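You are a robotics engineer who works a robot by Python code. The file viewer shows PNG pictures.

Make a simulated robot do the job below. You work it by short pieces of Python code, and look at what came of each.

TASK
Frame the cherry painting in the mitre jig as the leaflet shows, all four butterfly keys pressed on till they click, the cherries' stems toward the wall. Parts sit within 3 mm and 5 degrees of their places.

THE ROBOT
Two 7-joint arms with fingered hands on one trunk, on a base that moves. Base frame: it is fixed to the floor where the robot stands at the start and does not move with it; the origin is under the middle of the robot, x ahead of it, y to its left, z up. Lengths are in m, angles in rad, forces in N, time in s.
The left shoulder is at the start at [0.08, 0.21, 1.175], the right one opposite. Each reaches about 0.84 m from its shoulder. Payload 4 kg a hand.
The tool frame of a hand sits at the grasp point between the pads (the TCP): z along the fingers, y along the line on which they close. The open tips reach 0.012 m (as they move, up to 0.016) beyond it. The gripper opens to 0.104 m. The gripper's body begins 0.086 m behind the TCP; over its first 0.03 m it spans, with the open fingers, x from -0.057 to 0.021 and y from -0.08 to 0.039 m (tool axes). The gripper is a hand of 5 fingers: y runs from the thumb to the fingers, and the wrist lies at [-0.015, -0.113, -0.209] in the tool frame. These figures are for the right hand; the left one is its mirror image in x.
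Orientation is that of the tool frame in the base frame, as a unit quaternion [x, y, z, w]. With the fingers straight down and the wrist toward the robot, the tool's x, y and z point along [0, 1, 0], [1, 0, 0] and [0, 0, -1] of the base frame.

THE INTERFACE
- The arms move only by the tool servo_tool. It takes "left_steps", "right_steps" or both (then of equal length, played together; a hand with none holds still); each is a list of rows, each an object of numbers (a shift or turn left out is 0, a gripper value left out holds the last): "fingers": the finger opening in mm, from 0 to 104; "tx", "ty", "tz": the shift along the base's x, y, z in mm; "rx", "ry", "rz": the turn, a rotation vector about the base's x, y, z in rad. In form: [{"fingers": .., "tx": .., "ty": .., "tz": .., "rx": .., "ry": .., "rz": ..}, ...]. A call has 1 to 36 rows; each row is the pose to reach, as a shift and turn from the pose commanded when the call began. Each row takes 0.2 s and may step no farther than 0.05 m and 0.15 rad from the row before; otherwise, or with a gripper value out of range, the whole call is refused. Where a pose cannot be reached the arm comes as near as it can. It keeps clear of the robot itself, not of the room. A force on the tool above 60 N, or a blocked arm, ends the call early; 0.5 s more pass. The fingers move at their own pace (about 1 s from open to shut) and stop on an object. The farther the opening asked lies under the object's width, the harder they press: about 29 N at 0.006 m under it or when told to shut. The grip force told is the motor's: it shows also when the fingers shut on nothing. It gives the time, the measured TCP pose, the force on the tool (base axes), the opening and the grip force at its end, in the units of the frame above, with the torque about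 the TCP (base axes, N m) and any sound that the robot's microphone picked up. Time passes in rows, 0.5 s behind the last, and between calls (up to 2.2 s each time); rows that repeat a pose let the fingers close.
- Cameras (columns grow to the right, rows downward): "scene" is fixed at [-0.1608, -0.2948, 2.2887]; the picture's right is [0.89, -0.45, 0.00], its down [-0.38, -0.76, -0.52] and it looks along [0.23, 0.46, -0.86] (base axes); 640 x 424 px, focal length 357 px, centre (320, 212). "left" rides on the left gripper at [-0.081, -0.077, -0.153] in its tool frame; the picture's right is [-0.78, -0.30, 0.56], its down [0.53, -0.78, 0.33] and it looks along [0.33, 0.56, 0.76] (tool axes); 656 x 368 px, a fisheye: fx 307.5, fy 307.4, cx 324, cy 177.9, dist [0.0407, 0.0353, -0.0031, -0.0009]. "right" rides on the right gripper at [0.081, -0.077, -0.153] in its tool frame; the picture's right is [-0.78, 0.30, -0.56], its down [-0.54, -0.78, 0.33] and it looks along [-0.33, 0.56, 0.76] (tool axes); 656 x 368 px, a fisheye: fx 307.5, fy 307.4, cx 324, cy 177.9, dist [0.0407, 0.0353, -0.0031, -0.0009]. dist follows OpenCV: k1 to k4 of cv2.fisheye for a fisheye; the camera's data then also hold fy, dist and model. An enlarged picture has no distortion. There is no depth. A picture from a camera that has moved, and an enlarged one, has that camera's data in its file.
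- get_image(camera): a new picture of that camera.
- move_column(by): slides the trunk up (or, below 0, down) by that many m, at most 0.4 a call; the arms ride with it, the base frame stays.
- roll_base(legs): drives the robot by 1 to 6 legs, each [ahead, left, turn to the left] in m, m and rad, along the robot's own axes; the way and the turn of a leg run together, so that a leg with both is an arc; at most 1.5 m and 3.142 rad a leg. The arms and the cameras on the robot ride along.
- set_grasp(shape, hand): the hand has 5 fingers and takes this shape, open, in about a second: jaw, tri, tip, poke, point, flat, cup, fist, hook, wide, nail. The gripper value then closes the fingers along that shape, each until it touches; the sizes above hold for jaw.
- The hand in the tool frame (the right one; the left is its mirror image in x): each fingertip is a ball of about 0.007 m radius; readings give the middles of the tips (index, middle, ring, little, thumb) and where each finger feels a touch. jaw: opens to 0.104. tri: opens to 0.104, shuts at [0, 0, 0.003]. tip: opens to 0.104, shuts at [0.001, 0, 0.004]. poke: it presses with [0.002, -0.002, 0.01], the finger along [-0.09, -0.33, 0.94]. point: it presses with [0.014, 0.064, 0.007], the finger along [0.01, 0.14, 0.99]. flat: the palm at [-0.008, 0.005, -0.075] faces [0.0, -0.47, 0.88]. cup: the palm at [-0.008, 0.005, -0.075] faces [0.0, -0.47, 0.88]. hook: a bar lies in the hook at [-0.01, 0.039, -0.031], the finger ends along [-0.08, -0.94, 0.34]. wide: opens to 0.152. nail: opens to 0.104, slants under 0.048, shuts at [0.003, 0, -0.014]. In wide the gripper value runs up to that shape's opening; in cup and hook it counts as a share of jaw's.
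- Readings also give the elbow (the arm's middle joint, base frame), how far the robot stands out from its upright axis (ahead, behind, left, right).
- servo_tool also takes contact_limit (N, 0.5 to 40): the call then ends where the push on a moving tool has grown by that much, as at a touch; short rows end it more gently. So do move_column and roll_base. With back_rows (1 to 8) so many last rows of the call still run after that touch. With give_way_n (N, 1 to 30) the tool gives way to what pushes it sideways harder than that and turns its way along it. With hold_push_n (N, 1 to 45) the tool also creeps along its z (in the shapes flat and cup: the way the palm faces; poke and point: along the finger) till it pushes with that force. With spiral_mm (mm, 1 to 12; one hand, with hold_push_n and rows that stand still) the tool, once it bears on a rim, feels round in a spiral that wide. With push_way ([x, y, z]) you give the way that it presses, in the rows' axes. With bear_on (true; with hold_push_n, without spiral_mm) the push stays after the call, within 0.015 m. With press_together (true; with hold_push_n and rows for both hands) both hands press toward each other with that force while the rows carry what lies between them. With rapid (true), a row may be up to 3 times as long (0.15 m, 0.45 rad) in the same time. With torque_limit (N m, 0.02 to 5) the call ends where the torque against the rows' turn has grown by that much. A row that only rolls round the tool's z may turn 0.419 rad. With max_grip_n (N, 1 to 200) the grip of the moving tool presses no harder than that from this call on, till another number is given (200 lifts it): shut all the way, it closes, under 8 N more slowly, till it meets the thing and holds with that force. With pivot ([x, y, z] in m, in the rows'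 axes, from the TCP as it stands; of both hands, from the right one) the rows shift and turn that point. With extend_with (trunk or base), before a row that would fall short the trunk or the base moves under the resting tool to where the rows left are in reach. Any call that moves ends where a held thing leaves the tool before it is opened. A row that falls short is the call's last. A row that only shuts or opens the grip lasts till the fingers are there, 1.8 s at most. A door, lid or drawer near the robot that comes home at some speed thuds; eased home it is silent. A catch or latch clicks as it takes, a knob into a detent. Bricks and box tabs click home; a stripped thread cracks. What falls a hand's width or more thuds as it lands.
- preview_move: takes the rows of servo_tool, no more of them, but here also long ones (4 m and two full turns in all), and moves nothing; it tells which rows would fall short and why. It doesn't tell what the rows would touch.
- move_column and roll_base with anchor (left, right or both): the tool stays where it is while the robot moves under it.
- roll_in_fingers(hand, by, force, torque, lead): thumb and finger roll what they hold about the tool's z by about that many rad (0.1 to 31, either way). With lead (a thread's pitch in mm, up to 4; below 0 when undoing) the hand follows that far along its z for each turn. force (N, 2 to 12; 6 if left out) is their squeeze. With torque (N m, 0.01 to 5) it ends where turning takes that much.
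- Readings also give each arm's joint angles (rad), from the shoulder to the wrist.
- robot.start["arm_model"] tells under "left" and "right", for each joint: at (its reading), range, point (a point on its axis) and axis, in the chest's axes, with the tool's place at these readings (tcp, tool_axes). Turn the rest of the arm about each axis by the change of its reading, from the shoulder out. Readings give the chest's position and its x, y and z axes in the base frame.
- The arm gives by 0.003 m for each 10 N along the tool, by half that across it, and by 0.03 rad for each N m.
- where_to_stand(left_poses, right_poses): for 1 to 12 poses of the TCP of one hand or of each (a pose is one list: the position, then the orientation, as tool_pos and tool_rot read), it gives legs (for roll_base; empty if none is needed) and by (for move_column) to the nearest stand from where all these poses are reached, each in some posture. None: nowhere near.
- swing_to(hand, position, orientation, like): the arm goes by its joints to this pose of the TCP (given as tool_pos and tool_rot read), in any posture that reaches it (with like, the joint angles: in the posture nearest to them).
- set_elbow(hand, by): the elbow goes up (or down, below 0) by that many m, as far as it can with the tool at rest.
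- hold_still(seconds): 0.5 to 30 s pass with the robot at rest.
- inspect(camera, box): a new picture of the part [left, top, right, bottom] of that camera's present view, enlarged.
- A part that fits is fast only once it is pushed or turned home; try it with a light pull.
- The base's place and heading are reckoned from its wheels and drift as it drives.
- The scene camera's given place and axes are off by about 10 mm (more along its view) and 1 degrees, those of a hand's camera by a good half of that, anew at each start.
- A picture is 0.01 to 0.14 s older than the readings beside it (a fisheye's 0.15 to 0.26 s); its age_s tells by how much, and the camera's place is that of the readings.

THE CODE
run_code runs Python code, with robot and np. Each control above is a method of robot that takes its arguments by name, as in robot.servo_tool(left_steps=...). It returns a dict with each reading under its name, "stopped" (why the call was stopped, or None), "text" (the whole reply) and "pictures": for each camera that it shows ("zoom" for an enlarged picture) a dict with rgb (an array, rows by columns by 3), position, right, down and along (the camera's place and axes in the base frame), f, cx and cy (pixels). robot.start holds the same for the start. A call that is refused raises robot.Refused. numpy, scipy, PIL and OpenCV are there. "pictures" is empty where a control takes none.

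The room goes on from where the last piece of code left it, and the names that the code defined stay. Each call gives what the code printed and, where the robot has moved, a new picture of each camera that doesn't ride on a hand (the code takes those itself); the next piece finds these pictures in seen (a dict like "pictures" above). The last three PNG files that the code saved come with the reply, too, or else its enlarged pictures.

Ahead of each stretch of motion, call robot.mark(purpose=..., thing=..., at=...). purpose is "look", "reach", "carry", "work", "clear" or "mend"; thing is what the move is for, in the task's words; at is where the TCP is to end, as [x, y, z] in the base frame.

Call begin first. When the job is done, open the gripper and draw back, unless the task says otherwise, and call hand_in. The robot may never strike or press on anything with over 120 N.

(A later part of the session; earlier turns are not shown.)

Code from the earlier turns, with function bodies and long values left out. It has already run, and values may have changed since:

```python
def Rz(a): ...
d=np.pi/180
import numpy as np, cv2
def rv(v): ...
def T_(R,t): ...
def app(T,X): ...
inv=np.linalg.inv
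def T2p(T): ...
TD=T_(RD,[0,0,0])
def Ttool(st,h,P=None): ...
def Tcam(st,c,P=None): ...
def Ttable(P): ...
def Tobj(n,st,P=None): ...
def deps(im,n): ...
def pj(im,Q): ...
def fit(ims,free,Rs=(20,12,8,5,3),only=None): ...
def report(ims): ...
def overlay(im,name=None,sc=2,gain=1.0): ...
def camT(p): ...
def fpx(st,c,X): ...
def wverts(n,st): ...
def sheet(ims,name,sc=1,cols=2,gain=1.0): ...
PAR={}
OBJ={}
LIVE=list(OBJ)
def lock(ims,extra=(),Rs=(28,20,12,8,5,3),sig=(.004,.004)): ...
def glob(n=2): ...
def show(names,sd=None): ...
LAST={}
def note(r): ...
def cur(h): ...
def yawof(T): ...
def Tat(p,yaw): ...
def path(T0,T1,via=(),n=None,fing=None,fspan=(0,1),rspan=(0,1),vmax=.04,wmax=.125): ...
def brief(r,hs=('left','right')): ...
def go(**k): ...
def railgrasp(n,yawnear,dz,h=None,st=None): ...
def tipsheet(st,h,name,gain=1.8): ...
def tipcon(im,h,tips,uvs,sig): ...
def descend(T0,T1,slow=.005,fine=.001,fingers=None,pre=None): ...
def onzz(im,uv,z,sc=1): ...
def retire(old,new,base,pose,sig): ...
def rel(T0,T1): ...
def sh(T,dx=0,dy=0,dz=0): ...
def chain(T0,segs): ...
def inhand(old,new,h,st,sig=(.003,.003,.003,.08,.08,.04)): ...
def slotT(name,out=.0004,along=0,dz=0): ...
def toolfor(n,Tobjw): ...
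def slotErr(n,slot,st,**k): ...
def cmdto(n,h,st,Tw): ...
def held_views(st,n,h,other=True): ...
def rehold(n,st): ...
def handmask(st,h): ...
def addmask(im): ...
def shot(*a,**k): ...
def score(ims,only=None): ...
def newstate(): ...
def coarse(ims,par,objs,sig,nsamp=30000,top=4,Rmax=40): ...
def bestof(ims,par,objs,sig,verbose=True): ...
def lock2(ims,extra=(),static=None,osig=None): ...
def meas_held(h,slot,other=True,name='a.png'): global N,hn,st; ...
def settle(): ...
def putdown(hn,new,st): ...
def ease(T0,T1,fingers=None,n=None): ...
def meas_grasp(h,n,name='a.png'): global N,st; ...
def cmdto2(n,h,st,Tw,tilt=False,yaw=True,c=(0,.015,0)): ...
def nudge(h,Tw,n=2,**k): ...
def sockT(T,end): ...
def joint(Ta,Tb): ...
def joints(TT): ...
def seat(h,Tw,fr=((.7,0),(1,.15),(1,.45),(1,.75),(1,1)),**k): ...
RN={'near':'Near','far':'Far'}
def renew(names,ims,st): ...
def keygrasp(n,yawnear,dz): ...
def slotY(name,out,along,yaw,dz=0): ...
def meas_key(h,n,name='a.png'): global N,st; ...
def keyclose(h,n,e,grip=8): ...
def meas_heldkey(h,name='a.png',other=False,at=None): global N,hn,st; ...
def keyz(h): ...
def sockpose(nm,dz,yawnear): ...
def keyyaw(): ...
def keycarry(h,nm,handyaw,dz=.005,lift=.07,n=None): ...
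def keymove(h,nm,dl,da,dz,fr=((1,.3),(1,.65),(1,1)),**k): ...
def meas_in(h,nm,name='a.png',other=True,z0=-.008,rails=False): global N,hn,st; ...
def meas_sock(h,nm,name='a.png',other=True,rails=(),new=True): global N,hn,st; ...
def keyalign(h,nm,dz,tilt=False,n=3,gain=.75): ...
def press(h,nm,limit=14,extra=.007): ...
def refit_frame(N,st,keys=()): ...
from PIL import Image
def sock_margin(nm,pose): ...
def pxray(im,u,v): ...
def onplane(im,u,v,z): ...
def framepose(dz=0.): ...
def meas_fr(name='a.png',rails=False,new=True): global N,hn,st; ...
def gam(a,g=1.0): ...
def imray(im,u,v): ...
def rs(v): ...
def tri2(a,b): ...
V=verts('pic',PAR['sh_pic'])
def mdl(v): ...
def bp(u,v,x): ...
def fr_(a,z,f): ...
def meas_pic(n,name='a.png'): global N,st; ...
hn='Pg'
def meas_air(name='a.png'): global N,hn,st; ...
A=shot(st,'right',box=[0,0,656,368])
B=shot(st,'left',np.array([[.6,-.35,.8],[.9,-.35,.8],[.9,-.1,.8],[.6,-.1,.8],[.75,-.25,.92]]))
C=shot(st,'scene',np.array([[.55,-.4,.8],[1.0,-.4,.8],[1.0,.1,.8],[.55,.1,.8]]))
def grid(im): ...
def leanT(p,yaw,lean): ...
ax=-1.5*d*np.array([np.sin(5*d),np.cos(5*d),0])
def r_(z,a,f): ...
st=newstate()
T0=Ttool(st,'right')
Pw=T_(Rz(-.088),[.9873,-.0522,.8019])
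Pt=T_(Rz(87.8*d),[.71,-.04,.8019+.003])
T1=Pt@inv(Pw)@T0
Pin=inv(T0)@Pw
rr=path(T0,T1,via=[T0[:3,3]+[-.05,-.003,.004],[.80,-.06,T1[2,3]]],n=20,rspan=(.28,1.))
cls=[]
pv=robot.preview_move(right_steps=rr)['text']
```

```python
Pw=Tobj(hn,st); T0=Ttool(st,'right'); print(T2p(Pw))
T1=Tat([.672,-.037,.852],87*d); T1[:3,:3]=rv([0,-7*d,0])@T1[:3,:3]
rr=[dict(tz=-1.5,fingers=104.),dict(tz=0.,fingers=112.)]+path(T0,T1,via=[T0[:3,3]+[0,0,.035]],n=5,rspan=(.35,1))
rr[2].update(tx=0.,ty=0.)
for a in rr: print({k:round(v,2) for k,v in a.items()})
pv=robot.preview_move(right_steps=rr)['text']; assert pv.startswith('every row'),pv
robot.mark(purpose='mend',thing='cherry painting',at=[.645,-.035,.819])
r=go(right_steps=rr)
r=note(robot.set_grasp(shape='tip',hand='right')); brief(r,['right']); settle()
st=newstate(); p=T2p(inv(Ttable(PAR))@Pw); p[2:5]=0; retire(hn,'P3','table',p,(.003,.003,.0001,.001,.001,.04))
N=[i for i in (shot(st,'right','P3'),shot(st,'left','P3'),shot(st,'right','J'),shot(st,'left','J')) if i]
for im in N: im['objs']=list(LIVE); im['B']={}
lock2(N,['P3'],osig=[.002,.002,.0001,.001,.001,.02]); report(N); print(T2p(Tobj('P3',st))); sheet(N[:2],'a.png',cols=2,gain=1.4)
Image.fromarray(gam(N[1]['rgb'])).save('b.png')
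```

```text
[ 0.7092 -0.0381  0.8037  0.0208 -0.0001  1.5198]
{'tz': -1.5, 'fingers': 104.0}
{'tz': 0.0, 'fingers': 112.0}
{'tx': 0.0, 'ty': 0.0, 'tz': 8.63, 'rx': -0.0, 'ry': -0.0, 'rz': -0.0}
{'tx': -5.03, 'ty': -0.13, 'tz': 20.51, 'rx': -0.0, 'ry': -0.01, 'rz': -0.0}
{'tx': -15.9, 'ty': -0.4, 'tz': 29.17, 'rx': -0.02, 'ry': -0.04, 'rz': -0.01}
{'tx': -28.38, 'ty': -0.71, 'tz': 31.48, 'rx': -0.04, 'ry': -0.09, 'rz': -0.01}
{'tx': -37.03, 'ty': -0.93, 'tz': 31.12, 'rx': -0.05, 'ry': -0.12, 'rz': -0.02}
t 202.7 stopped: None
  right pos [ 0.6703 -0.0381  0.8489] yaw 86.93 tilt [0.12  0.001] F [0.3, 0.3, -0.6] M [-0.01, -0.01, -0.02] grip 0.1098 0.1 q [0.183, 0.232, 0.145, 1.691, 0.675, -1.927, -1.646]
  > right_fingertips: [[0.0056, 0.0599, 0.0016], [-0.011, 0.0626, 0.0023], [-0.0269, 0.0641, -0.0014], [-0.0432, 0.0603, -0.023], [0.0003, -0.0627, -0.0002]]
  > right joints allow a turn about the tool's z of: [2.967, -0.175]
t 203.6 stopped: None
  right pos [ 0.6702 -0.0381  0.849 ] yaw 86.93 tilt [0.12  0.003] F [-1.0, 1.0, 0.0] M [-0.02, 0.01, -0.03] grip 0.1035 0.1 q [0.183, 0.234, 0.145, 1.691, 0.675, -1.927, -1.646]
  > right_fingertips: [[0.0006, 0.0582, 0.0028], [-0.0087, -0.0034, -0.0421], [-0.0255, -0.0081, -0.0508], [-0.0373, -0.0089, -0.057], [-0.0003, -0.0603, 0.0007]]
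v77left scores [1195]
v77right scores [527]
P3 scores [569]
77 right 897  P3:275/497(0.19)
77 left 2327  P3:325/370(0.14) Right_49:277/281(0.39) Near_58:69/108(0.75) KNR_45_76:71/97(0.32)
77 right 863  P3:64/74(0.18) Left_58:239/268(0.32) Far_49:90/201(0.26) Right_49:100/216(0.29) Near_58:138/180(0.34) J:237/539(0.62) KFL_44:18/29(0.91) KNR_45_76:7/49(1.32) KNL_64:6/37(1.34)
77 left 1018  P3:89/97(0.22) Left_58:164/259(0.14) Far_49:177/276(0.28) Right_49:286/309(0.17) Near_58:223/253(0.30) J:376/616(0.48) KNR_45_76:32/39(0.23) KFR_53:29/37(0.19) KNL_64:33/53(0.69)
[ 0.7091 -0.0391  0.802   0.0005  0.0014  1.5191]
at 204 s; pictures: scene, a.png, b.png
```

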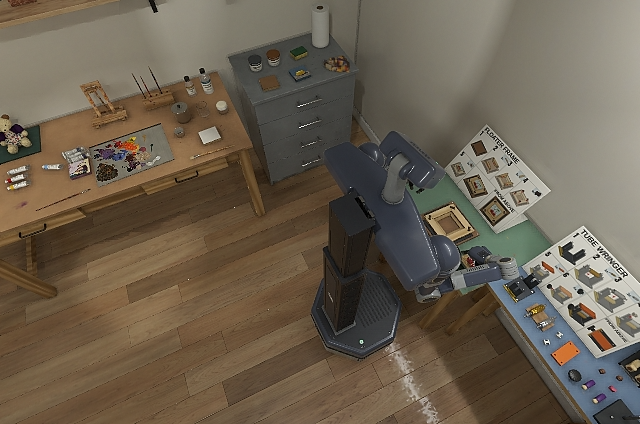

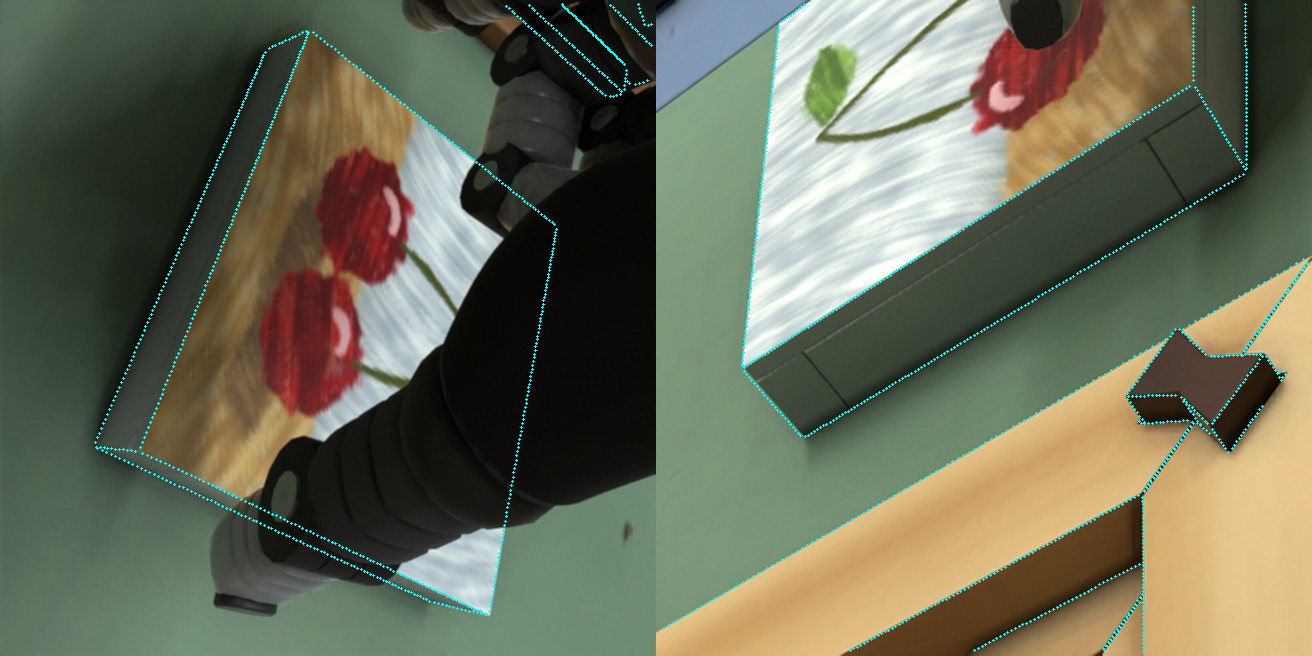

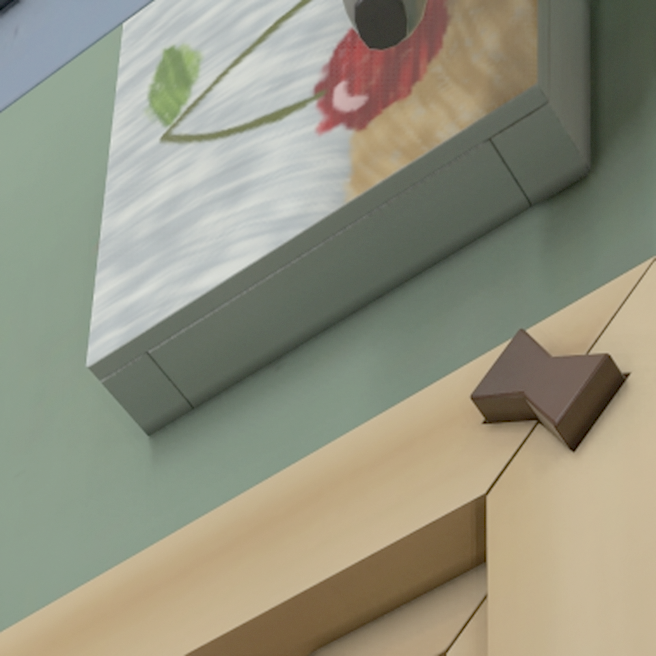

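```python
def holdposes(Tp,gap,zt=.0166,lr=15*d,ll=20*d):
    """Tp: painting pose (local x=+y base, local -y = stems = far side)"""
    a=np.arctan2(Tp[1,0],Tp[0,0]); n=-Tp[:3,1].copy(); n[2]=0; n/=np.linalg.norm(n); s=np.cross([0,0,1],n); c=Tp[:3,3]
    TR=Tat(c-n*(.051+.0068+.0009+gap)+[0,0,zt],a-1.1*d); TR[:3,:3]=rv(-lr*s)@TR[:3,:3]
    TL=Tat(c+n*(.051+.0068+.0012+gap)+[0,0,zt],a-np.pi-3*d); TL[:3,:3]=rv(ll*s)@TL[:3,:3]
    return TL,TR
TP=Tobj('P3',st); TL1,TR1=holdposes(TP,.006); TL0=Ttool(st,'left'); TR0=Ttool(st,'right')
print(TL1,TR1)
rl=path(TL0,TL1,via=[[.72,.22,.92],[.79,-.02,.91],TL1[:3,3]+[.01,0,.05]],n=16,rspan=(.1,.8),fing=(14,5),fspan=(0,.3))
rr=path(TR0,TR1,via=[[TR1[0,3]-.008,TR1[1,3],TR0[2,3]]],n=16,rspan=(0,.7),fing=(104,36),fspan=(0,.45))
Tw,op=framepose(); seq=[sh(TP,0,0,0),sh(TP,0,0,.05),sh(TP,.005,.1,.055),sh(Tw,0,0,.035),sh(Tw,0,0,.005)]
ex=[holdposes(T,0) for T in seq]
pv=robot.preview_move(left_steps=rl+[rel(TL0,e_[0]) for e_ in ex],right_steps=rr+[rel(TR0,e_[1]) for e_ in ex]); print(pv['text'])
for a,b in zip(rl,rr): print(np.round([a[k] for k in('tx','ty','tz')]+TL0[:3,3]*1000),np.round([b[k] for k in('tx','ty','tz')]+TR0[:3,3]*1000),round(b['fingers']))
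print([j['range'] for j in robot.start['arm_model']['right']['joints']] if 'joints' in robot.start['arm_model']['right'] else robot.start['arm_model']['right'].keys())
```

```text
[[ 0.9344 -0.1007 -0.3416  0.774 ]
 [-0.1008 -0.9948  0.0177 -0.0425]
 [-0.3416  0.0179 -0.9397  0.8186]
 [ 0.      0.      0.      1.    ]] [[-0.9635  0.0702  0.2585  0.6445]
 [ 0.0691  0.9975 -0.0134 -0.0358]
 [-0.2588  0.005  -0.9659  0.8186]
 [ 0.      0.      0.      1.    ]]
left hand would fall short: row 13, 14, 15, 16, 17, 18 (row 13: joint 4 at its end (1 is at the shoulder); short by 0.012 m and 0.017 rad; another posture of the arm reaches the last pose; with extend_with the robot looks for a place from which the rows are in reach)
left fingertips at the last pose, as now bent (base frame): [[0.777, 0.154, 0.838], [0.804, 0.172, 0.884], [0.823, 0.173, 0.885], [0.835, 0.173, 0.888], [0.78, 0.185, 0.839]]
right fingertips at the last pose, as now bent (base frame): [[0.668, 0.231, 0.839], [0.661, 0.169, 0.889], [0.675, 0.164, 0.9], [0.683, 0.164, 0.91], [0.663, 0.113, 0.84]]
[658. 354. 902.] [668. -37. 851.] 95
[667. 333. 904.] [666. -37. 851.] 85
[677. 309. 906.] [663. -37. 851.] 76
[688. 281. 908.] [660. -37. 850.] 66
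[699. 250. 909.] [656. -37. 849.] 57
[711. 218. 909.] [653. -37. 848.] 47
[723. 183. 908.] [650. -36. 846.] 38
[734. 148. 907.] [647. -36. 843.] 36
[745. 113. 904.] [645. -36. 840.] 36
[755.  79. 900.] [644. -36. 836.] 36
[764.  46. 893.] [643. -36. 832.] 36
[772.  15. 885.] [643. -36. 829.] 36
[777. -12. 873.] [643. -36. 826.] 36
[779. -32. 856.] [644. -36. 823.] 36
[777. -41. 836.] [644. -36. 820.] 36
[774. -42. 819.] [645. -36. 819.] 36
dict_keys(['at', 'range', 'point', 'axis', 'slides', 'tcp', 'tool_axes'])
at 204 s; pictures: scene
```

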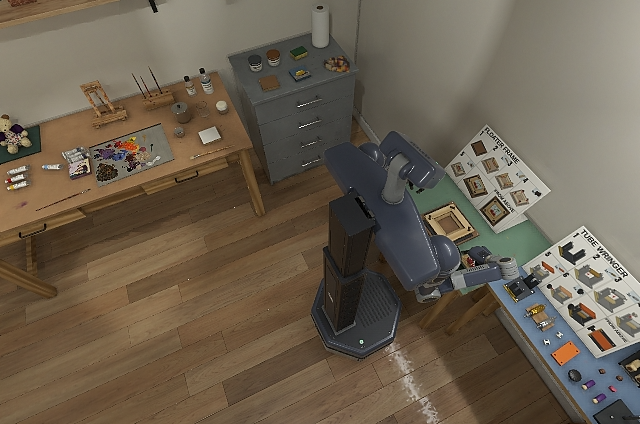

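```python
def holdposes(Tp,gap,zt=.0162,lr=18*d,ll=15*d):
    """left hand at the near side, right hand at the far (stem) side"""
    a=np.arctan2(Tp[1,0],Tp[0,0]); n=-Tp[:3,1].copy(); n[2]=0; n/=np.linalg.norm(n); s=np.cross([0,0,1],n); c=Tp[:3,3]
    TR=Tat(c+n*(.051+.0068+.0011+gap)+[0,0,zt],a+1.1*d); TR[:3,:3]=rv(lr*s)@TR[:3,:3]
    TL=Tat(c-n*(.051+.0068+.0009+gap)+[0,0,zt],a-np.pi+3*d); TL[:3,:3]=rv(-ll*s)@TL[:3,:3]
    return TL,TR
for lr in (18*d,14*d):
    TL1,TR1=holdposes(TP,.006,lr=lr)
    rl=path(TL0,TL1,via=[[.64,.2,.92],[.63,-.02,.91],TL1[:3,3]+[-.008,0,.05]],n=16,rspan=(.1,.8),fing=(14,5),fspan=(0,.3))
    rr=path(TR0,TR1,via=[[.72,-.04,.87],[TR1[0,3]+.02,TR1[1,3],.875]],n=16,rspan=(0.1,.7),fing=(104,36),fspan=(0,.45))
    ex=[holdposes(T,0,lr=lr) for T in seq]
    pv=robot.preview_move(left_steps=rl+[rel(TL0,e_[0]) for e_ in ex],right_steps=rr+[rel(TR0,e_[1]) for e_ in ex]); print(pv['text'][:700]); print()
print(robot.start['arm_model']['right']['range'])
```

```text
every row is in reach
left fingertips at the last pose, as now bent (base frame): [[0.664, 0.159, 0.837], [0.658, 0.178, 0.889], [0.672, 0.182, 0.902], [0.681, 0.183, 0.911], [0.663, 0.19, 0.839]]
right fingertips at the last pose, as now bent (base frame): [[0.782, 0.227, 0.839], [0.806, 0.164, 0.883], [0.823, 0.16, 0.885], [0.835, 0.159, 0.889], [0.781, 0.109, 0.839]]

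every row is in reach
left fingertips at the last pose, as now bent (base frame): [[0.664, 0.159, 0.837], [0.658, 0.178, 0.889], [0.672, 0.182, 0.902], [0.681, 0.183, 0.911], [0.663, 0.19, 0.839]]
right fingertips at the last pose, as now bent (base frame): [[0.782, 0.227, 0.839], [0.803, 0.164, 0.885], [0.82, 0.16, 0.888], [0.832, 0.159, 0.892], [0.781, 0.109, 0.839]]

[[-1.8675, 1.8675], [-1.15192, 2.16421], [-2.56563, 2.56563], [0.03491, 2.56563], [-2.86234, 2.86234], [-2.00713, 2.00713], [-3.00197, 3.00197]]
at 204 s; pictures: scene
```

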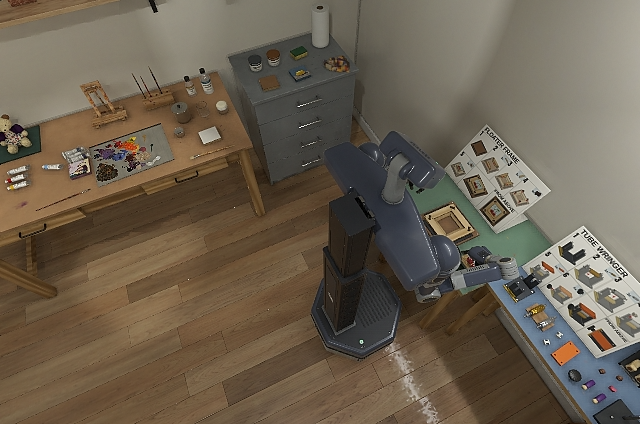

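```python
for ua,uc in (((1168-656,617),(792/2,392/2)),((1183-656,598),(785/2,385/2))):
    print(tri2(imray(A,*ua),imray(C,*uc)))
TL1,TR1=holdposes(TP,.006)
print('wrist',app(TR1,np.array([-.015,-.113,-.209])),'body corners',app(TR1,np.array([[x,y,z] for x in(-.058,.024) for y in(-.08,.04) for z in(-.086,-.129)])).round(3))
```

```text
(array([ 0.8355, -0.2234,  0.8886]), np.float64(0.008022752975925116))
(array([ 0.8415, -0.2197,  0.8946]), np.float64(0.02669600510877058))
wrist [ 0.8489 -0.1592  1.0117] body corners [[ 0.853 -0.126  0.882]
 [ 0.866 -0.126  0.923]
 [ 0.857 -0.006  0.882]
 [ 0.87  -0.006  0.923]
 [ 0.775 -0.123  0.907]
 [ 0.788 -0.124  0.948]
 [ 0.779 -0.003  0.908]
 [ 0.792 -0.004  0.949]]
at 204 s; pictures: none, as the robot has not moved
```

```python
TL1,TR1=holdposes(TP,.007,zt=.017)
rl=path(TL0,TL1,via=[[.64,.2,.92],[.63,-.02,.91],TL1[:3,3]+[-.008,0,.05]],n=15,rspan=(.1,.8),fing=(14,5),fspan=(0,.3))
rr=path(TR0,TR1,via=[[.74,-.04,.868],[TR1[0,3]+.02,TR1[1,3],.872]],n=15,rspan=(0.05,.7),fing=(104,36),fspan=(0,.45))
print(max(np.linalg.norm(np.diff([[0,0,0]]+[[a['tx'],a['ty'],a['tz']] for a in rl],axis=0),axis=1)))
for a,b in zip(rl,rr): print(np.round([a[k] for k in('tx','ty','tz')]+TL0[:3,3]*1000),np.round([b[k] for k in('tx','ty','tz')]+TR0[:3,3]*1000),round(b['fingers']))
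pv=robot.preview_move(left_steps=rl,right_steps=rr)['text']; assert pv.startswith('every row'),pv
robot.mark(purpose='reach',thing='cherry painting',at=list(map(float,TR1[:3,3])))
r=go(left_steps=rl,right_steps=rr); settle()
def tipsin(Tp):
    for h in('left','right'):
        Tt=Ttool(st,h); ft=np.array(LAST[h+'_fingertips'])[[0,4]]; q=app(inv(Tp)@Tt,ft)*1000
        tc=[None if t is None else (app(inv(Tp)@Tt,np.array(t))*1000).round(1).tolist() for t in (LAST.get(h+'_touch') or [])]
        print(h,'index,thumb in painting frame',q.round(1).tolist(),'tool',(app(inv(Tp),Tt[:3,3])*1000).round(1),'F',LAST.get(h+'_mean force'))
def meas2(n,name='a.png',moved=False):
    global st,N
    st=newstate(); N=[i for i in (shot(st,'right',n),shot(st,'left',n),shot(st,'right','J'),shot(st,'left','J')) if i]
    for im in N: im['objs']=list(LIVE); im['B']={}
    lock2(N); report(N); tipsin(Tobj(n,st)); sheet(N,name,cols=2,gain=1.4)
meas2('P3')
```

```text
37.30125406939714
[650. 352. 902.] [675. -38. 853.] 94
[648. 329. 904.] [683. -38. 854.] 84
[647. 302. 906.] [691. -38. 856.] 74
[645. 271. 908.] [701. -39. 858.] 64
[643. 237. 909.] [711. -39. 860.] 54
[641. 201. 909.] [723. -40. 861.] 44
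[640. 165. 908.] [734. -40. 862.] 36
[638. 127. 906.] [746. -40. 862.] 36
[637.  91. 902.] [758. -41. 861.] 36
[636.  56. 896.] [769. -42. 857.] 36
[636.  23. 888.] [776. -42. 850.] 36
[636.  -5. 875.] [779. -42. 840.] 36
[638. -26. 857.] [778. -42. 832.] 36
[641. -34. 837.] [777. -43. 824.] 36
[644. -36. 819.] [775. -43. 819.] 36
t 208.2 stopped: None
  left pos [ 0.6414 -0.0347  0.8173] yaw -89.89 tilt [ 0.262 -0.015] F [1.1, 0.1, 0.3] M [-0.01, 0.01, -0.02] grip 0.0048 0.1 q [-0.204, 0.501, -0.937, 1.401, 0.476, -0.998, -0.531]
  right pos [ 0.7774 -0.0423  0.8167] yaw 88.31 tilt [-0.304  0.016] F [0.0, 0.7, -0.1] M [-0.03, 0.04, 0.01] grip 0.0372 0.0 q [0.194, 0.862, 0.017, 0.606, 0.599, -1.843, -1.597]
  > left_fingertips: [[-0.0007, 0.0091, 0.0053], [0.0084, -0.0044, -0.0467], [0.0244, -0.0069, -0.0547], [0.036, -0.0087, -0.0616], [-0.0005, -0.0101, 0.0028]]
  > right_fingertips: [[0.0001, 0.0258, 0.0041], [-0.0091, -0.0036, -0.0475], [-0.0254, -0.0066, -0.0556], [-0.0351, -0.0078, -0.062], [0.0, -0.0255, 0.003]]
  > left joints allow a turn about the tool's z of: [1.571, -1.745]
  > right joints allow a turn about the tool's z of: [2.094, -0.349]
v78left scores [123, 123]
v78right scores [1176]
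78 right 643  J:100/103(0.21) P3:311/404(0.29)
78 left 941  P3:141/465(0.20)
78 right 774  Left_58:253/292(0.36) Far_49:141/200(0.61) Right_49:199/263(0.87) Near_58:169/204(0.37) J:462/499(0.33) P3:95/95(0.19) KFL_44:21/35(0.56) KNR_45_76:10/52(1.87) KFR_53:31/44(0.67) KNL_64:4/37(1.88)
left index,thumb in painting frame [[-9.1, 67.6, 11.9], [10.1, 69.1, 14.0]] tool [-0.  68.8 17. ] F [-0.12, 0.04, 0.24]
right index,thumb in painting frame [[26.4, -64.6, 11.8], [-24.9, -66.1, 12.4]] tool [  0.6 -66.5  15.5] F [-0.11, 0.23, 0.27]
at 209 s; pictures: scene, a.png
```

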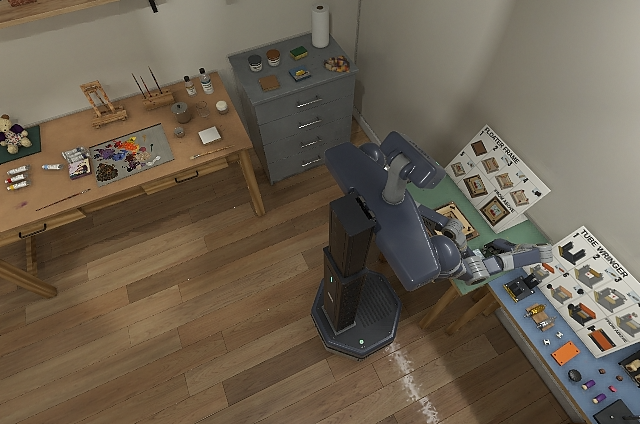

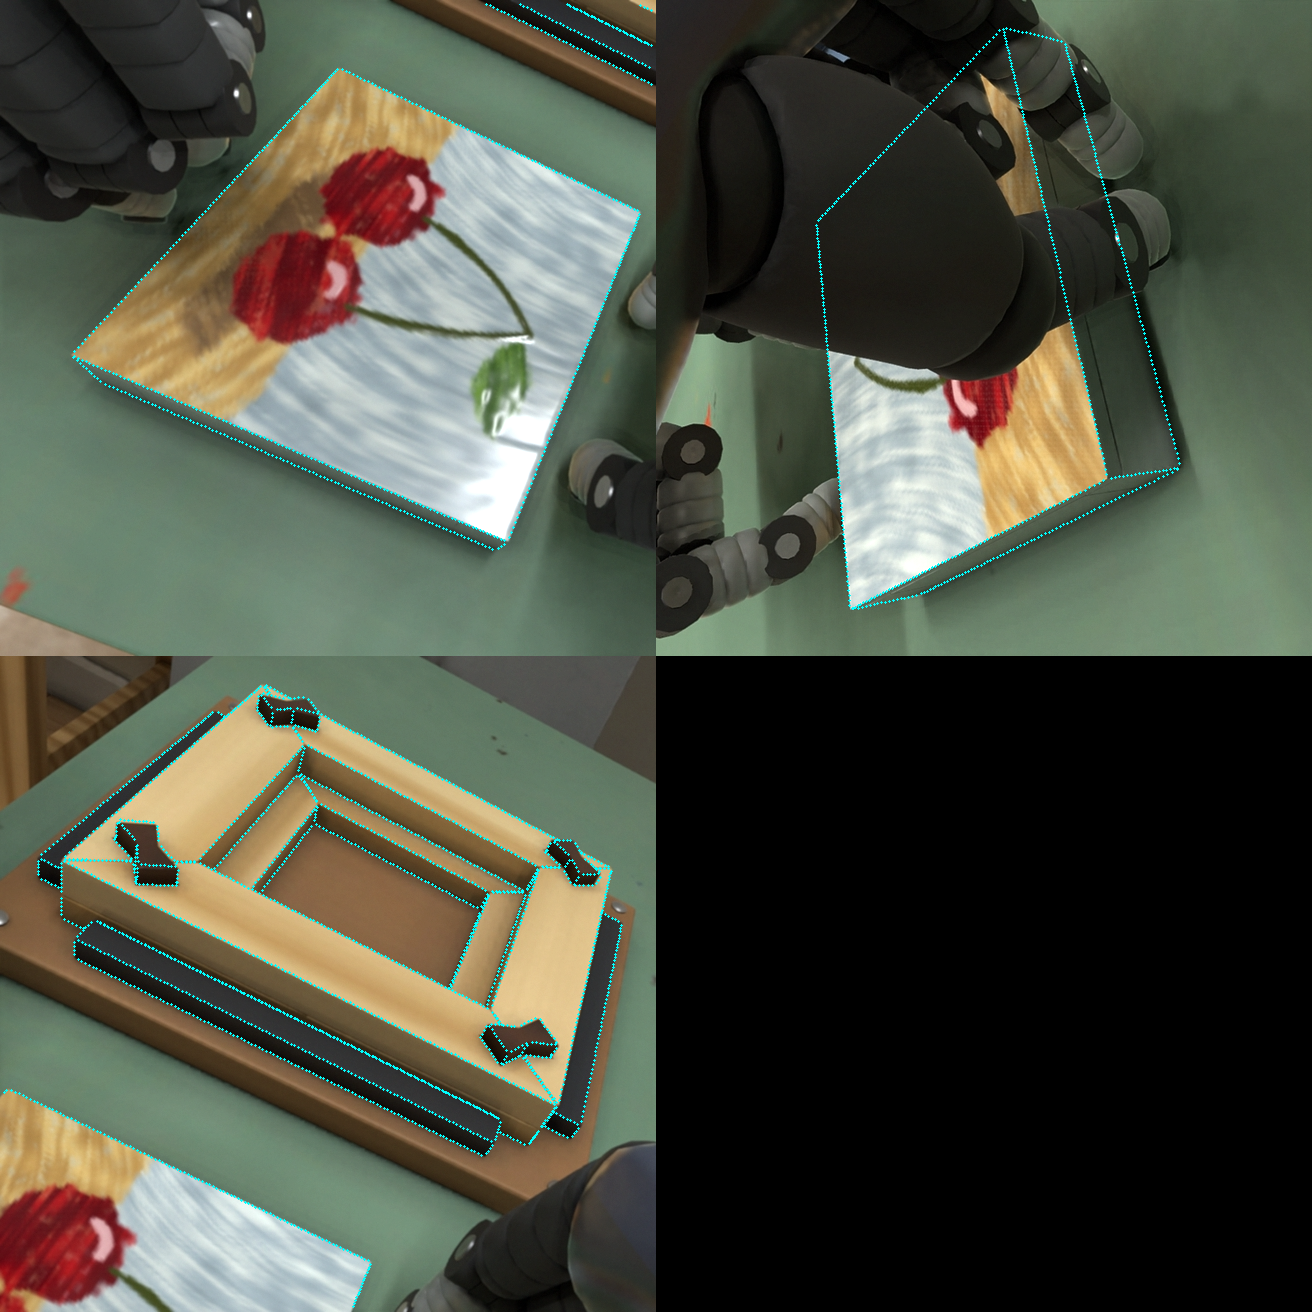

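```python
TP=Tobj('P3',st); n_=-TP[:3,1]
def rw(v,z=0.): return dict(tx=float(v[0]),ty=float(v[1]),tz=float(z))
r=go(left_steps=[rw(n_*5.5),rw(n_*9.5)],right_steps=[rw(-n_*3.8,.7),rw(-n_*6.5,1.2)],contact_limit=4)
piv=((cur('left')[:3,3]-cur('right')[:3,3])/2).tolist()
r=go(left_steps=[dict(tz=0.)]*5,right_steps=[dict(tz=0.)]*5,press_together=True,hold_push_n=5,pivot=piv); settle()
print(LAST['left_touch'],LAST['right_touch'],LAST['left_mean force'],LAST['right_mean force'])
st=newstate(); retire('P3','P4','table',PAR['P3'].copy(),(.003,.003,.0001,.001,.001,.04))
N=[i for i in (shot(st,'right','P4'),shot(st,'left','P4'),shot(st,'right','J')) if i]
for im in N: im['objs']=list(LIVE); im['B']={}
lock2([N[0],N[2]],['P4'],osig=[.002,.002,.0001,.001,.001,.02]); lock(N,['P4'],Rs=(10,6,4,3,2),sig=(.002,.004)); report(N); print(T2p(Tobj('P4',st))); tipsin(Tobj('P4',st)); sheet(N[:2],'a.png',cols=2,gain=1.4)
```

```text
t 209.6 stopped: None
  left pos [ 0.6521 -0.0355  0.8182] yaw -89.89 tilt [ 0.262 -0.015] F [-0.5, 0.0, -0.3] M [0.0, -0.05, -0.01] grip 0.0048 0.0 q [-0.208, 0.529, -0.927, 1.365, 0.506, -0.988, -0.552]
  right pos [ 0.7703 -0.0416  0.8179] yaw 88.29 tilt [-0.304  0.018] F [0.3, -0.6, 0.0] M [0.01, 0.01, 0.01] grip 0.0372 0.1 q [0.194, 0.833, 0.021, 0.656, 0.602, -1.862, -1.585]
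  > left_fingertips: [[-0.0007, 0.0091, 0.0053], [0.0084, -0.0044, -0.0467], [0.0244, -0.0069, -0.0547], [0.036, -0.0087, -0.0616], [-0.0005, -0.0101, 0.0028]]
  > right_fingertips: [[0.0001, 0.0258, 0.0041], [-0.0091, -0.0036, -0.0475], [-0.0254, -0.0066, -0.0556], [-0.0351, -0.0078, -0.062], [0.0, -0.0255, 0.003]]
  > left joints allow a turn about the tool's z of: [1.571, -1.396]
  > right joints allow a turn about the tool's z of: [2.094, -0.349]
t 211.1 stopped: None
  left pos [ 0.6544 -0.037   0.8165] yaw -89.91 tilt [ 0.258 -0.017] F [-4.9, -0.4, -0.9] M [0.04, 0.02, 0.0] grip 0.006 0.1 q [-0.213, 0.538, -0.925, 1.353, 0.522, -0.986, -0.559]
  right pos [ 0.77   -0.0419  0.8184] yaw 88.20 tilt [-0.3    0.016] F [4.9, 0.3, -0.2] M [-0.04, 0.0, -0.04] grip 0.0352 0.1 q [0.194, 0.819, 0.021, 0.686, 0.604, -1.869, -1.578]
  > left_mean force: [-3.77, -0.13, -0.07]
  > left_fingertips: [[-0.0016, 0.009, 0.0029], [0.0084, -0.0044, -0.0467], [0.0244, -0.0069, -0.0547], [0.036, -0.0087, -0.0616], [-0.0015, -0.0104, 0.0021]]
  > left_touch: [[0.0037, 0.0095, 0.0107], -, -, -, [0.0049, -0.0114, 0.0111]]
  > right_mean force: [3.63, 0.36, 0.1]
  > right_fingertips: [[0.0, 0.0259, 0.0047], [-0.0091, -0.0036, -0.0475], [-0.0254, -0.0066, -0.0556], [-0.0351, -0.0078, -0.062], [-0.0009, -0.0258, 0.0025]]
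  > right_touch: [[0.004, 0.0269, 0.0058], -, -, -, [0.0057, -0.0254, 0.0056]]
  > left joints allow a turn about the tool's z of: [1.571, -1.396]
  > right joints allow a turn about the tool's z of: [1.92, -0.349]
[[0.0046, 0.0108, 0.0114], None, None, None, [0.0053, -0.0124, 0.0095]] [[0.005, 0.0263, 0.0069], None, None, None, [0.0054, -0.0256, 0.0051]] [-5.86, 0.19, 0.47] [5.22, 0.25, 0.69]
v79right scores [905]
P4 scores [246]
79 right 659  P4:219/409(0.27) J:103/103(0.57)
79 left 911  P4:143/473(0.34)
79 right 781  P4:81/96(0.24) Left_58:263/293(0.28) Far_49:144/204(0.30) Right_49:222/265(0.47) Near_58:163/206(0.33) J:458/500(0.45) KFL_44:16/35(0.73) KNR_45_76:16/50(1.14) KFR_53:31/45(0.70) KNL_64:6/37(1.78)
[ 0.7112 -0.0383  0.8021 -0.0001  0.0002  1.5298]
left index,thumb in painting frame [[-9.5, 57.3, 11.6], [9.7, 57.7, 12.7]] tool [-1.3 57.4 16.2] F [-5.86, 0.19, 0.47]
right index,thumb in painting frame [[24.2, -55.5, 13.4], [-26.0, -57.2, 13.9]] tool [ -0.2 -56.9  16.8] F [5.22, 0.25, 0.69]
at 212 s; pictures: scene, a.png
```

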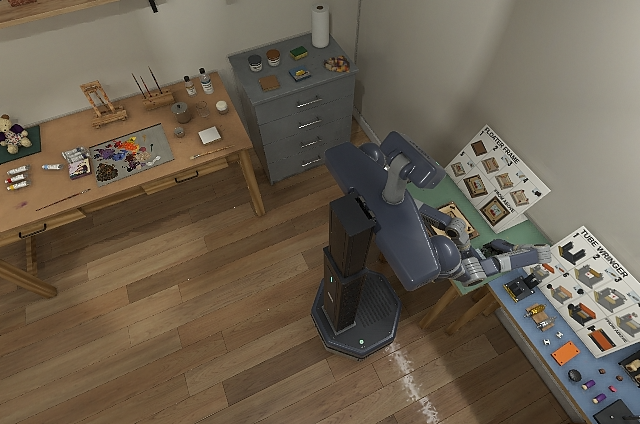

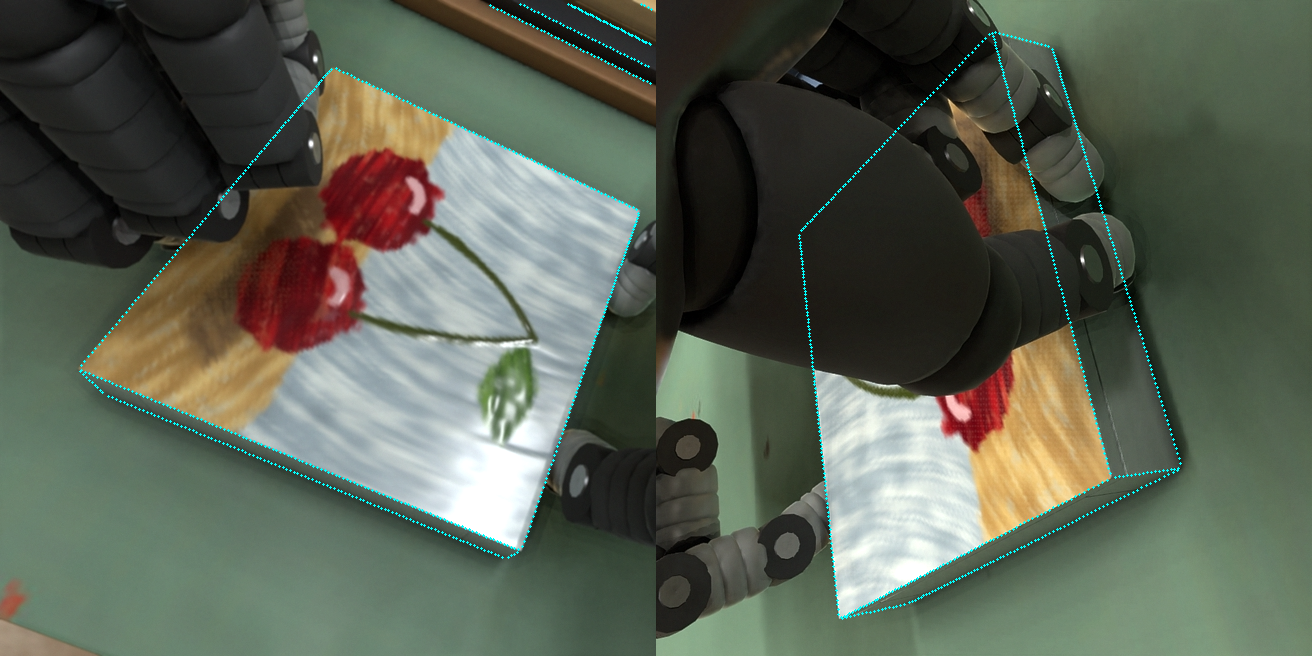

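```python
pin=T2p(inv(Ttool(st,'right')@TD)@Tobj('P4',st)); retire('P4','Pt','right',pin,(.002,.002,.002,.05,.05,.05)); hn='Pt'
def pivot(): return ((cur('left')[:3,3]-cur('right')[:3,3])/2).tolist()
robot.mark(purpose='carry',thing='cherry painting',at=[0.779,0.168,0.845])
rows=[dict(tz=3.),dict(tz=8.),dict(tz=12.)]
r=go(left_steps=rows,right_steps=rows,press_together=True,hold_push_n=6,pivot=pivot()); settle()
print(LAST['left_touch'],LAST['right_touch'],LAST['left_mean force'],LAST['right_mean force'])
def meas_two(name='a.png',rails=False):
    global st,hn,N
    st=newstate(); k='Pt_%d_%d'%(st,len(OBJ)); retire(hn,k,'right',PAR[hn].copy(),(.002,.002,.002,.05,.05,.05)); hn=k
    N=[shot(st,'right',hn),shot(st,'right','J'),shot(st,'left',hn),shot(st,'left','J')]; okL=N[3] is not None; N=[i for i in N if i]
    for im in N: im['objs']=list(LIVE); im['B']={}
    lock2(N if okL else N[:2],[hn],osig=[.001,.001,.001]+[.02]*3)
    if not okL: lock(N,[hn],Rs=(10,6,4,3,2),sig=(.002,.004))
    if rails:
        ex=renew(list(RN),N,st); lock(N,ex+[hn],Rs=(5,3,2.5,2),sig=(.002,.004)); joints({s_:Tobj(n,st) for s_,n in RN.items()})
    report(N); tipsin(Tobj(hn,st)); Tw,op=framepose(); e=T2p(inv(Tw)@Tobj(hn,st))
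    print('world',T2p(Tobj(hn,st))); print('opening',np.round(op,4),'painting vs place (local x=+y base, y=-x base)',(e[:3]*1000).round(2),(e[3:]/d).round(2)); sheet(N,name,cols=2,gain=1.3); return e
e=meas_two()
```

```text
t 212.7 stopped: None
  left pos [ 0.6539 -0.0371  0.8283] yaw -90.10 tilt [ 0.254 -0.014] F [-6.4, 0.2, -0.1] M [-0.02, 0.06, -0.01] grip 0.0049 0.0 q [-0.213, 0.55, -0.918, 1.379, 0.524, -1.019, -0.545]
  right pos [ 0.7691 -0.0415  0.8312] yaw 88.18 tilt [-0.298  0.018] F [7.0, -0.4, 0.0] M [-0.01, -0.09, 0.03] grip 0.0362 0.1 q [0.192, 0.819, 0.024, 0.726, 0.609, -1.901, -1.557]
  > left_fingertips: [[-0.0007, 0.0106, 0.0042], [0.0084, -0.0044, -0.0467], [0.0244, -0.0069, -0.0547], [0.036, -0.0087, -0.0616], [-0.0005, -0.0093, 0.0029]]
  > left_touch: [[0.0039, 0.0113, 0.0114], -, -, -, [0.0047, -0.0108, 0.0106]]
  > right_fingertips: [[-0.0001, 0.0243, 0.0046], [-0.0091, -0.0036, -0.0475], [-0.0254, -0.0066, -0.0556], [-0.0351, -0.0078, -0.062], [-0.0003, -0.0266, 0.0029]]
  > right_touch: [[0.005, 0.0248, 0.0073], -, -, -, [0.0044, -0.0266, 0.0068]]
  > left joints allow a turn about the tool's z of: [1.571, -1.396]
  > right joints allow a turn about the tool's z of: [1.92, -0.524]
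[[0.0038, 0.0105, 0.0101], None, None, None, [0.0052, -0.0119, 0.0102]] [[0.004, 0.0252, 0.0082], None, None, None, [0.0054, -0.0275, 0.0062]] [-6.4, 0.48, -0.86] [6.25, -0.73, -0.17]
v80right scores [891]
Pt_80_115 scores [348, 348, 331]
80 right 668  Pt_80_115:308/415(0.14) Right_49:15/15(0.21) J:146/149(0.61)
80 right 797  Pt_80_115:81/98(0.13) Left_58:261/292(0.28) Far_49:144/207(0.39) Right_49:220/260(0.33) Near_58:160/209(0.34) J:442/493(0.29) KFL_44:17/33(0.77) KNR_45_76:16/49(1.38) KFR_53:33/43(0.43) KNL_64:5/37(1.87)
80 left 904  Pt_80_115:189/468(0.06)
left index,thumb in painting frame [[-11.0, 56.8, 12.9], [8.9, 57.7, 14.1]] tool [-0.4 57.5 17.1] F [-6.4, 0.48, -0.86]
right index,thumb in painting frame [[25.5, -55.6, 12.7], [-25.4, -55.9, 13.2]] tool [  0.6 -57.1  16.6] F [6.25, -0.73, -0.17]
world [ 0.7112 -0.0393  0.8133 -0.0106 -0.0165  1.532 ]
opening [0.1047 0.1052] painting vs place (local x=+y base, y=-x base) [-210.41    2.49   -8.77] [-0.98  0.56 -0.02]
at 213 s; pictures: scene, a.png
```

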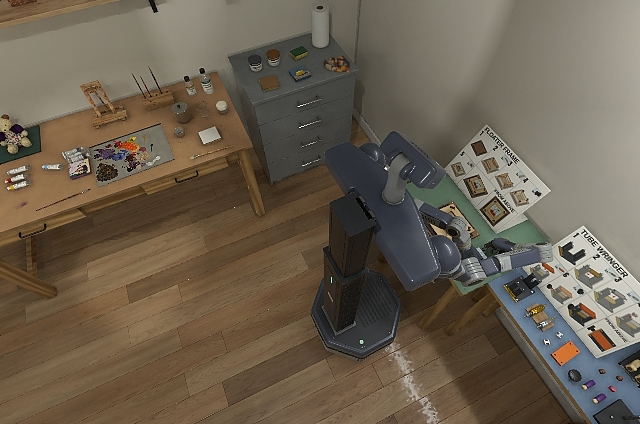

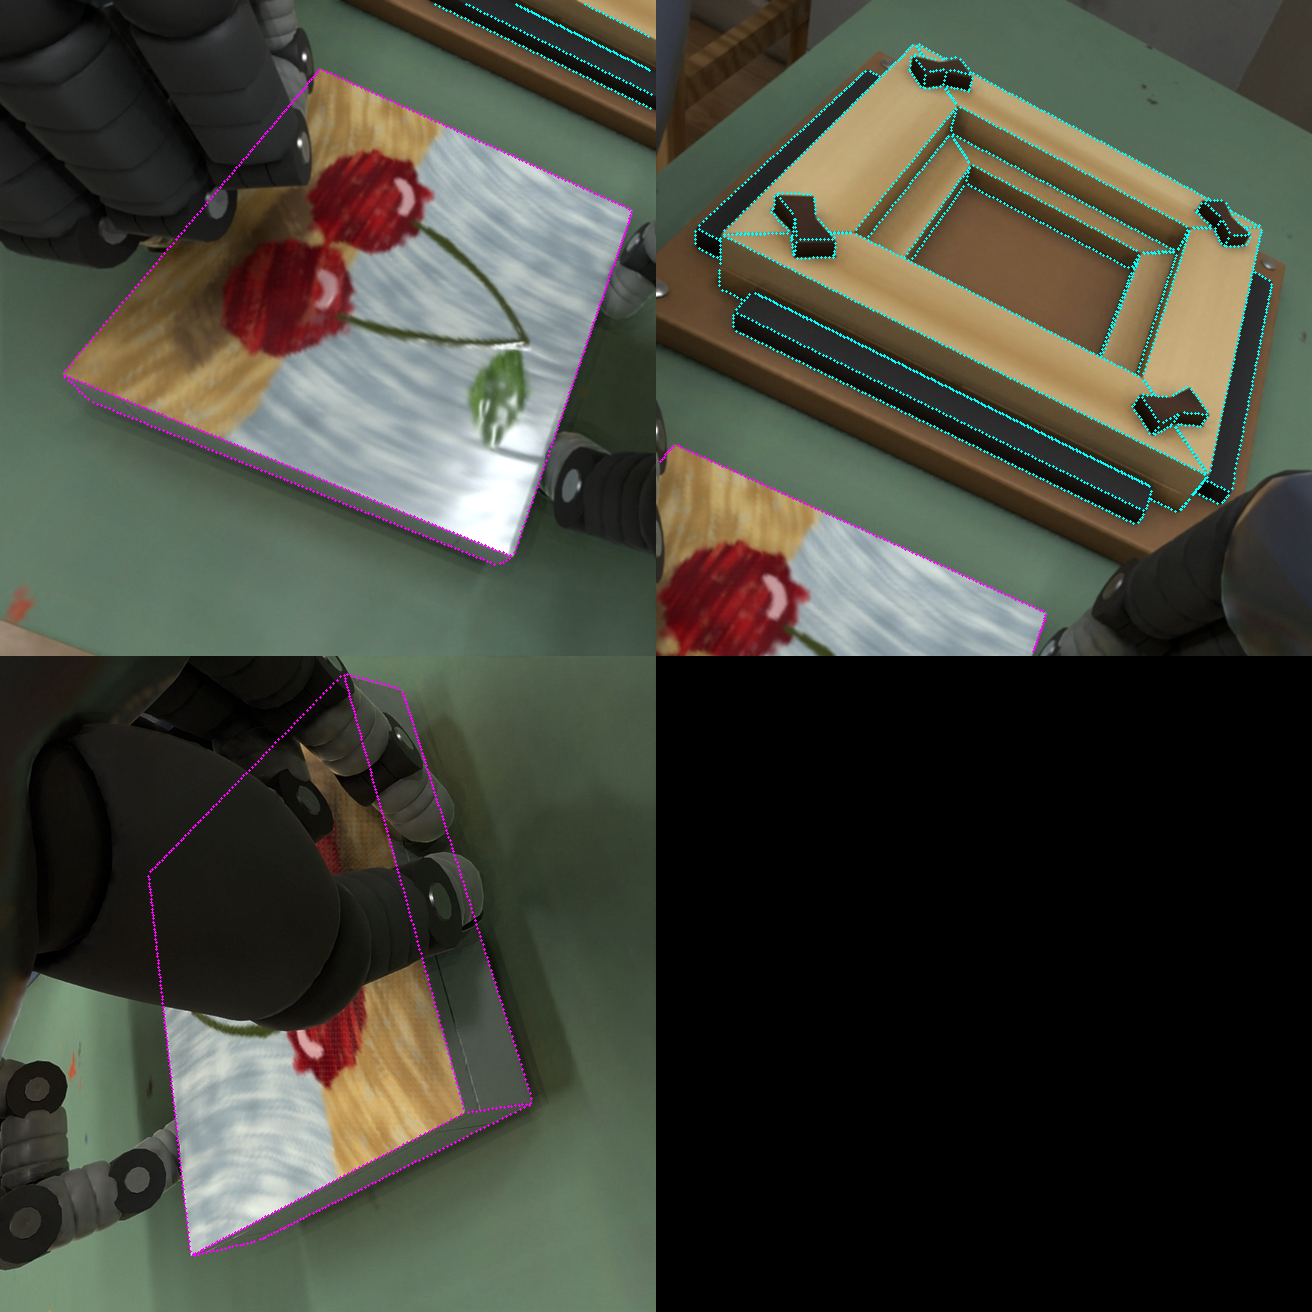

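```python
Tw,op=framepose(.020); P0=Tobj(hn,st); A0=T_(np.eye(3),P0[:3,3]); A1=T_(np.eye(3),Tw[:3,3])
rows=path(A0,A1,via=[P0[:3,3]+[0,0,.065],Tw[:3,3]+[0,-.04,.035]],n=16)
for a in rows: print(np.round(P0[:3,3]*1000+[a['tx'],a['ty'],a['tz']]))
rows=[{k:a[k] for k in('tx','ty','tz')} for a in rows]
pv=robot.preview_move(left_steps=rows,right_steps=rows)['text']; print(pv[:200]); assert pv.startswith('every row')
r=go(left_steps=rows,right_steps=rows,press_together=True,hold_push_n=7,pivot=pivot()); settle()
print(LAST['left_touch'],LAST['right_touch'],LAST['left_mean force'],LAST['right_mean force'])
e=meas_two(rails=True)
```

```text
[711. -38. 822.]
[712. -34. 832.]
[712. -25. 842.]
[713. -12. 850.]
[714.   3. 856.]
[715.  20. 861.]
[716.  38. 864.]
[717.  56. 865.]
[718.  75. 866.]
[719.  93. 865.]
[720. 110. 863.]
[720. 127. 860.]
[721. 141. 857.]
[721. 154. 852.]
[722. 164. 847.]
[722. 171. 842.]
every row is in reach
left fingertips at the last pose, as now bent (base frame): [[0.668, 0.164, 0.855], [0.663, 0.179, 0.906], [0.678, 0.182, 0.918], [0.686, 0.183, 0.928], [0.669, 0.184, 0.855]]
ri
t 217.0 stopped: None
  left pos [0.6653 0.1741 0.8579] yaw -90.02 tilt [ 0.258 -0.018] F [-4.8, 1.0, -0.5] M [0.0, 0.04, -0.01] grip 0.0049 4.9 q [0.468, 0.155, -0.801, 1.838, 0.641, -1.456, -1.206]
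  right pos [0.7806 0.1688 0.8581] yaw 88.18 tilt [-0.302  0.018] F [4.5, -1.0, -0.6] M [-0.01, -0.04, 0.07] grip 0.0332 0.1 q [-0.225, 0.876, 0.035, 0.724, 0.681, -1.689, -1.19]
  > left_fingertips: [[-0.0016, 0.0056, 0.0032], [0.0078, -0.0035, -0.0506], [0.0247, -0.0072, -0.0594], [0.0368, -0.0078, -0.0651], [-0.0016, -0.0066, 0.0021]]
  > right_fingertips: [[-0.0001, 0.0248, 0.0046], [-0.0091, -0.0036, -0.0475], [-0.0254, -0.0066, -0.0556], [-0.0351, -0.0078, -0.062], [0.0013, -0.026, 0.0029]]
  > right_touch: [[0.0059, 0.0249, 0.0064], -, -, -, [0.0058, -0.0272, 0.0072]]
  > left joints allow a turn about the tool's z of: [2.269, -1.222]
  > right joints allow a turn about the tool's z of: [2.967, -0.349]
[[0.0021, 0.0046, 0.0078], None, None, None, None] [[0.0042, 0.0246, 0.0065], None, None, None, [0.0047, -0.0268, 0.0081]] [-4.86, 0.75, -0.19] [4.92, -0.92, -0.61]
v81left scores [971]
v81right scores [868]
Pt_81_116 scores [529, 460]
NR shear -0.50 gap 0.66; FR shear 0.37 gap 0.44; FL shear 0.04 gap 0.64; NL shear 0.32 gap 0.41; 
81 right 666  Left_81:69/94(0.03) Far_81:46/86(0.10) Right_81:179/210(0.25) Near_81:51/150(0.15) J:164/232(0.14) Pt_81_116:236/414(0.21) KNR_45_76:12/37(1.10) KFR_53:20/40(0.94) KNL_64:4/37(1.17)
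81 right 432  Left_81:45/74(0.10) Far_81:79/122(0.22) Right_81:189/234(0.42) Near_81:65/134(0.08) J:268/376(0.29) Pt_81_116:170/267(0.17) KNR_45_76:14/48(1.24) KFR_53:30/42(0.53)
81 left 911  Left_81:101/113(0.12) Far_81:31/36(0.30) Right_81:17/79(0.25) Near_81:208/245(0.28) J:72/170(0.89) Pt_81_116:217/475(0.10) KFL_44:18/27(0.76) KNL_64:29/71(1.18)
81 left 681  Left_81:172/185(0.20) Far_81:31/35(0.39) Right_81:50/109(0.53) Near_81:291/330(0.21) J:531/633(0.28) Pt_81_116:162/357(0.07) KFL_44:23/45(0.87) KNR_45_76:26/38(0.24) KNL_64:34/67(0.80)
left index,thumb in painting frame [[-7.4, 55.7, 14.7], [5.6, 56.6, 16.0]] tool [-1.8 55.2 18.1] F [-4.86, 0.75, -0.19]
right index,thumb in painting frame [[26.4, -56.0, 12.1], [-25.0, -57.2, 11.8]] tool [  1.  -58.   15.2] F [4.92, -0.92, -0.61]
world [ 0.7214  0.1718  0.8423 -0.006  -0.0272  1.5166]
opening [0.1047 0.1055] painting vs place (local x=+y base, y=-x base) [ 0.95  0.36 20.25] [-1.59  0.27 -0.93]
at 218 s; pictures: scene, a.png
```

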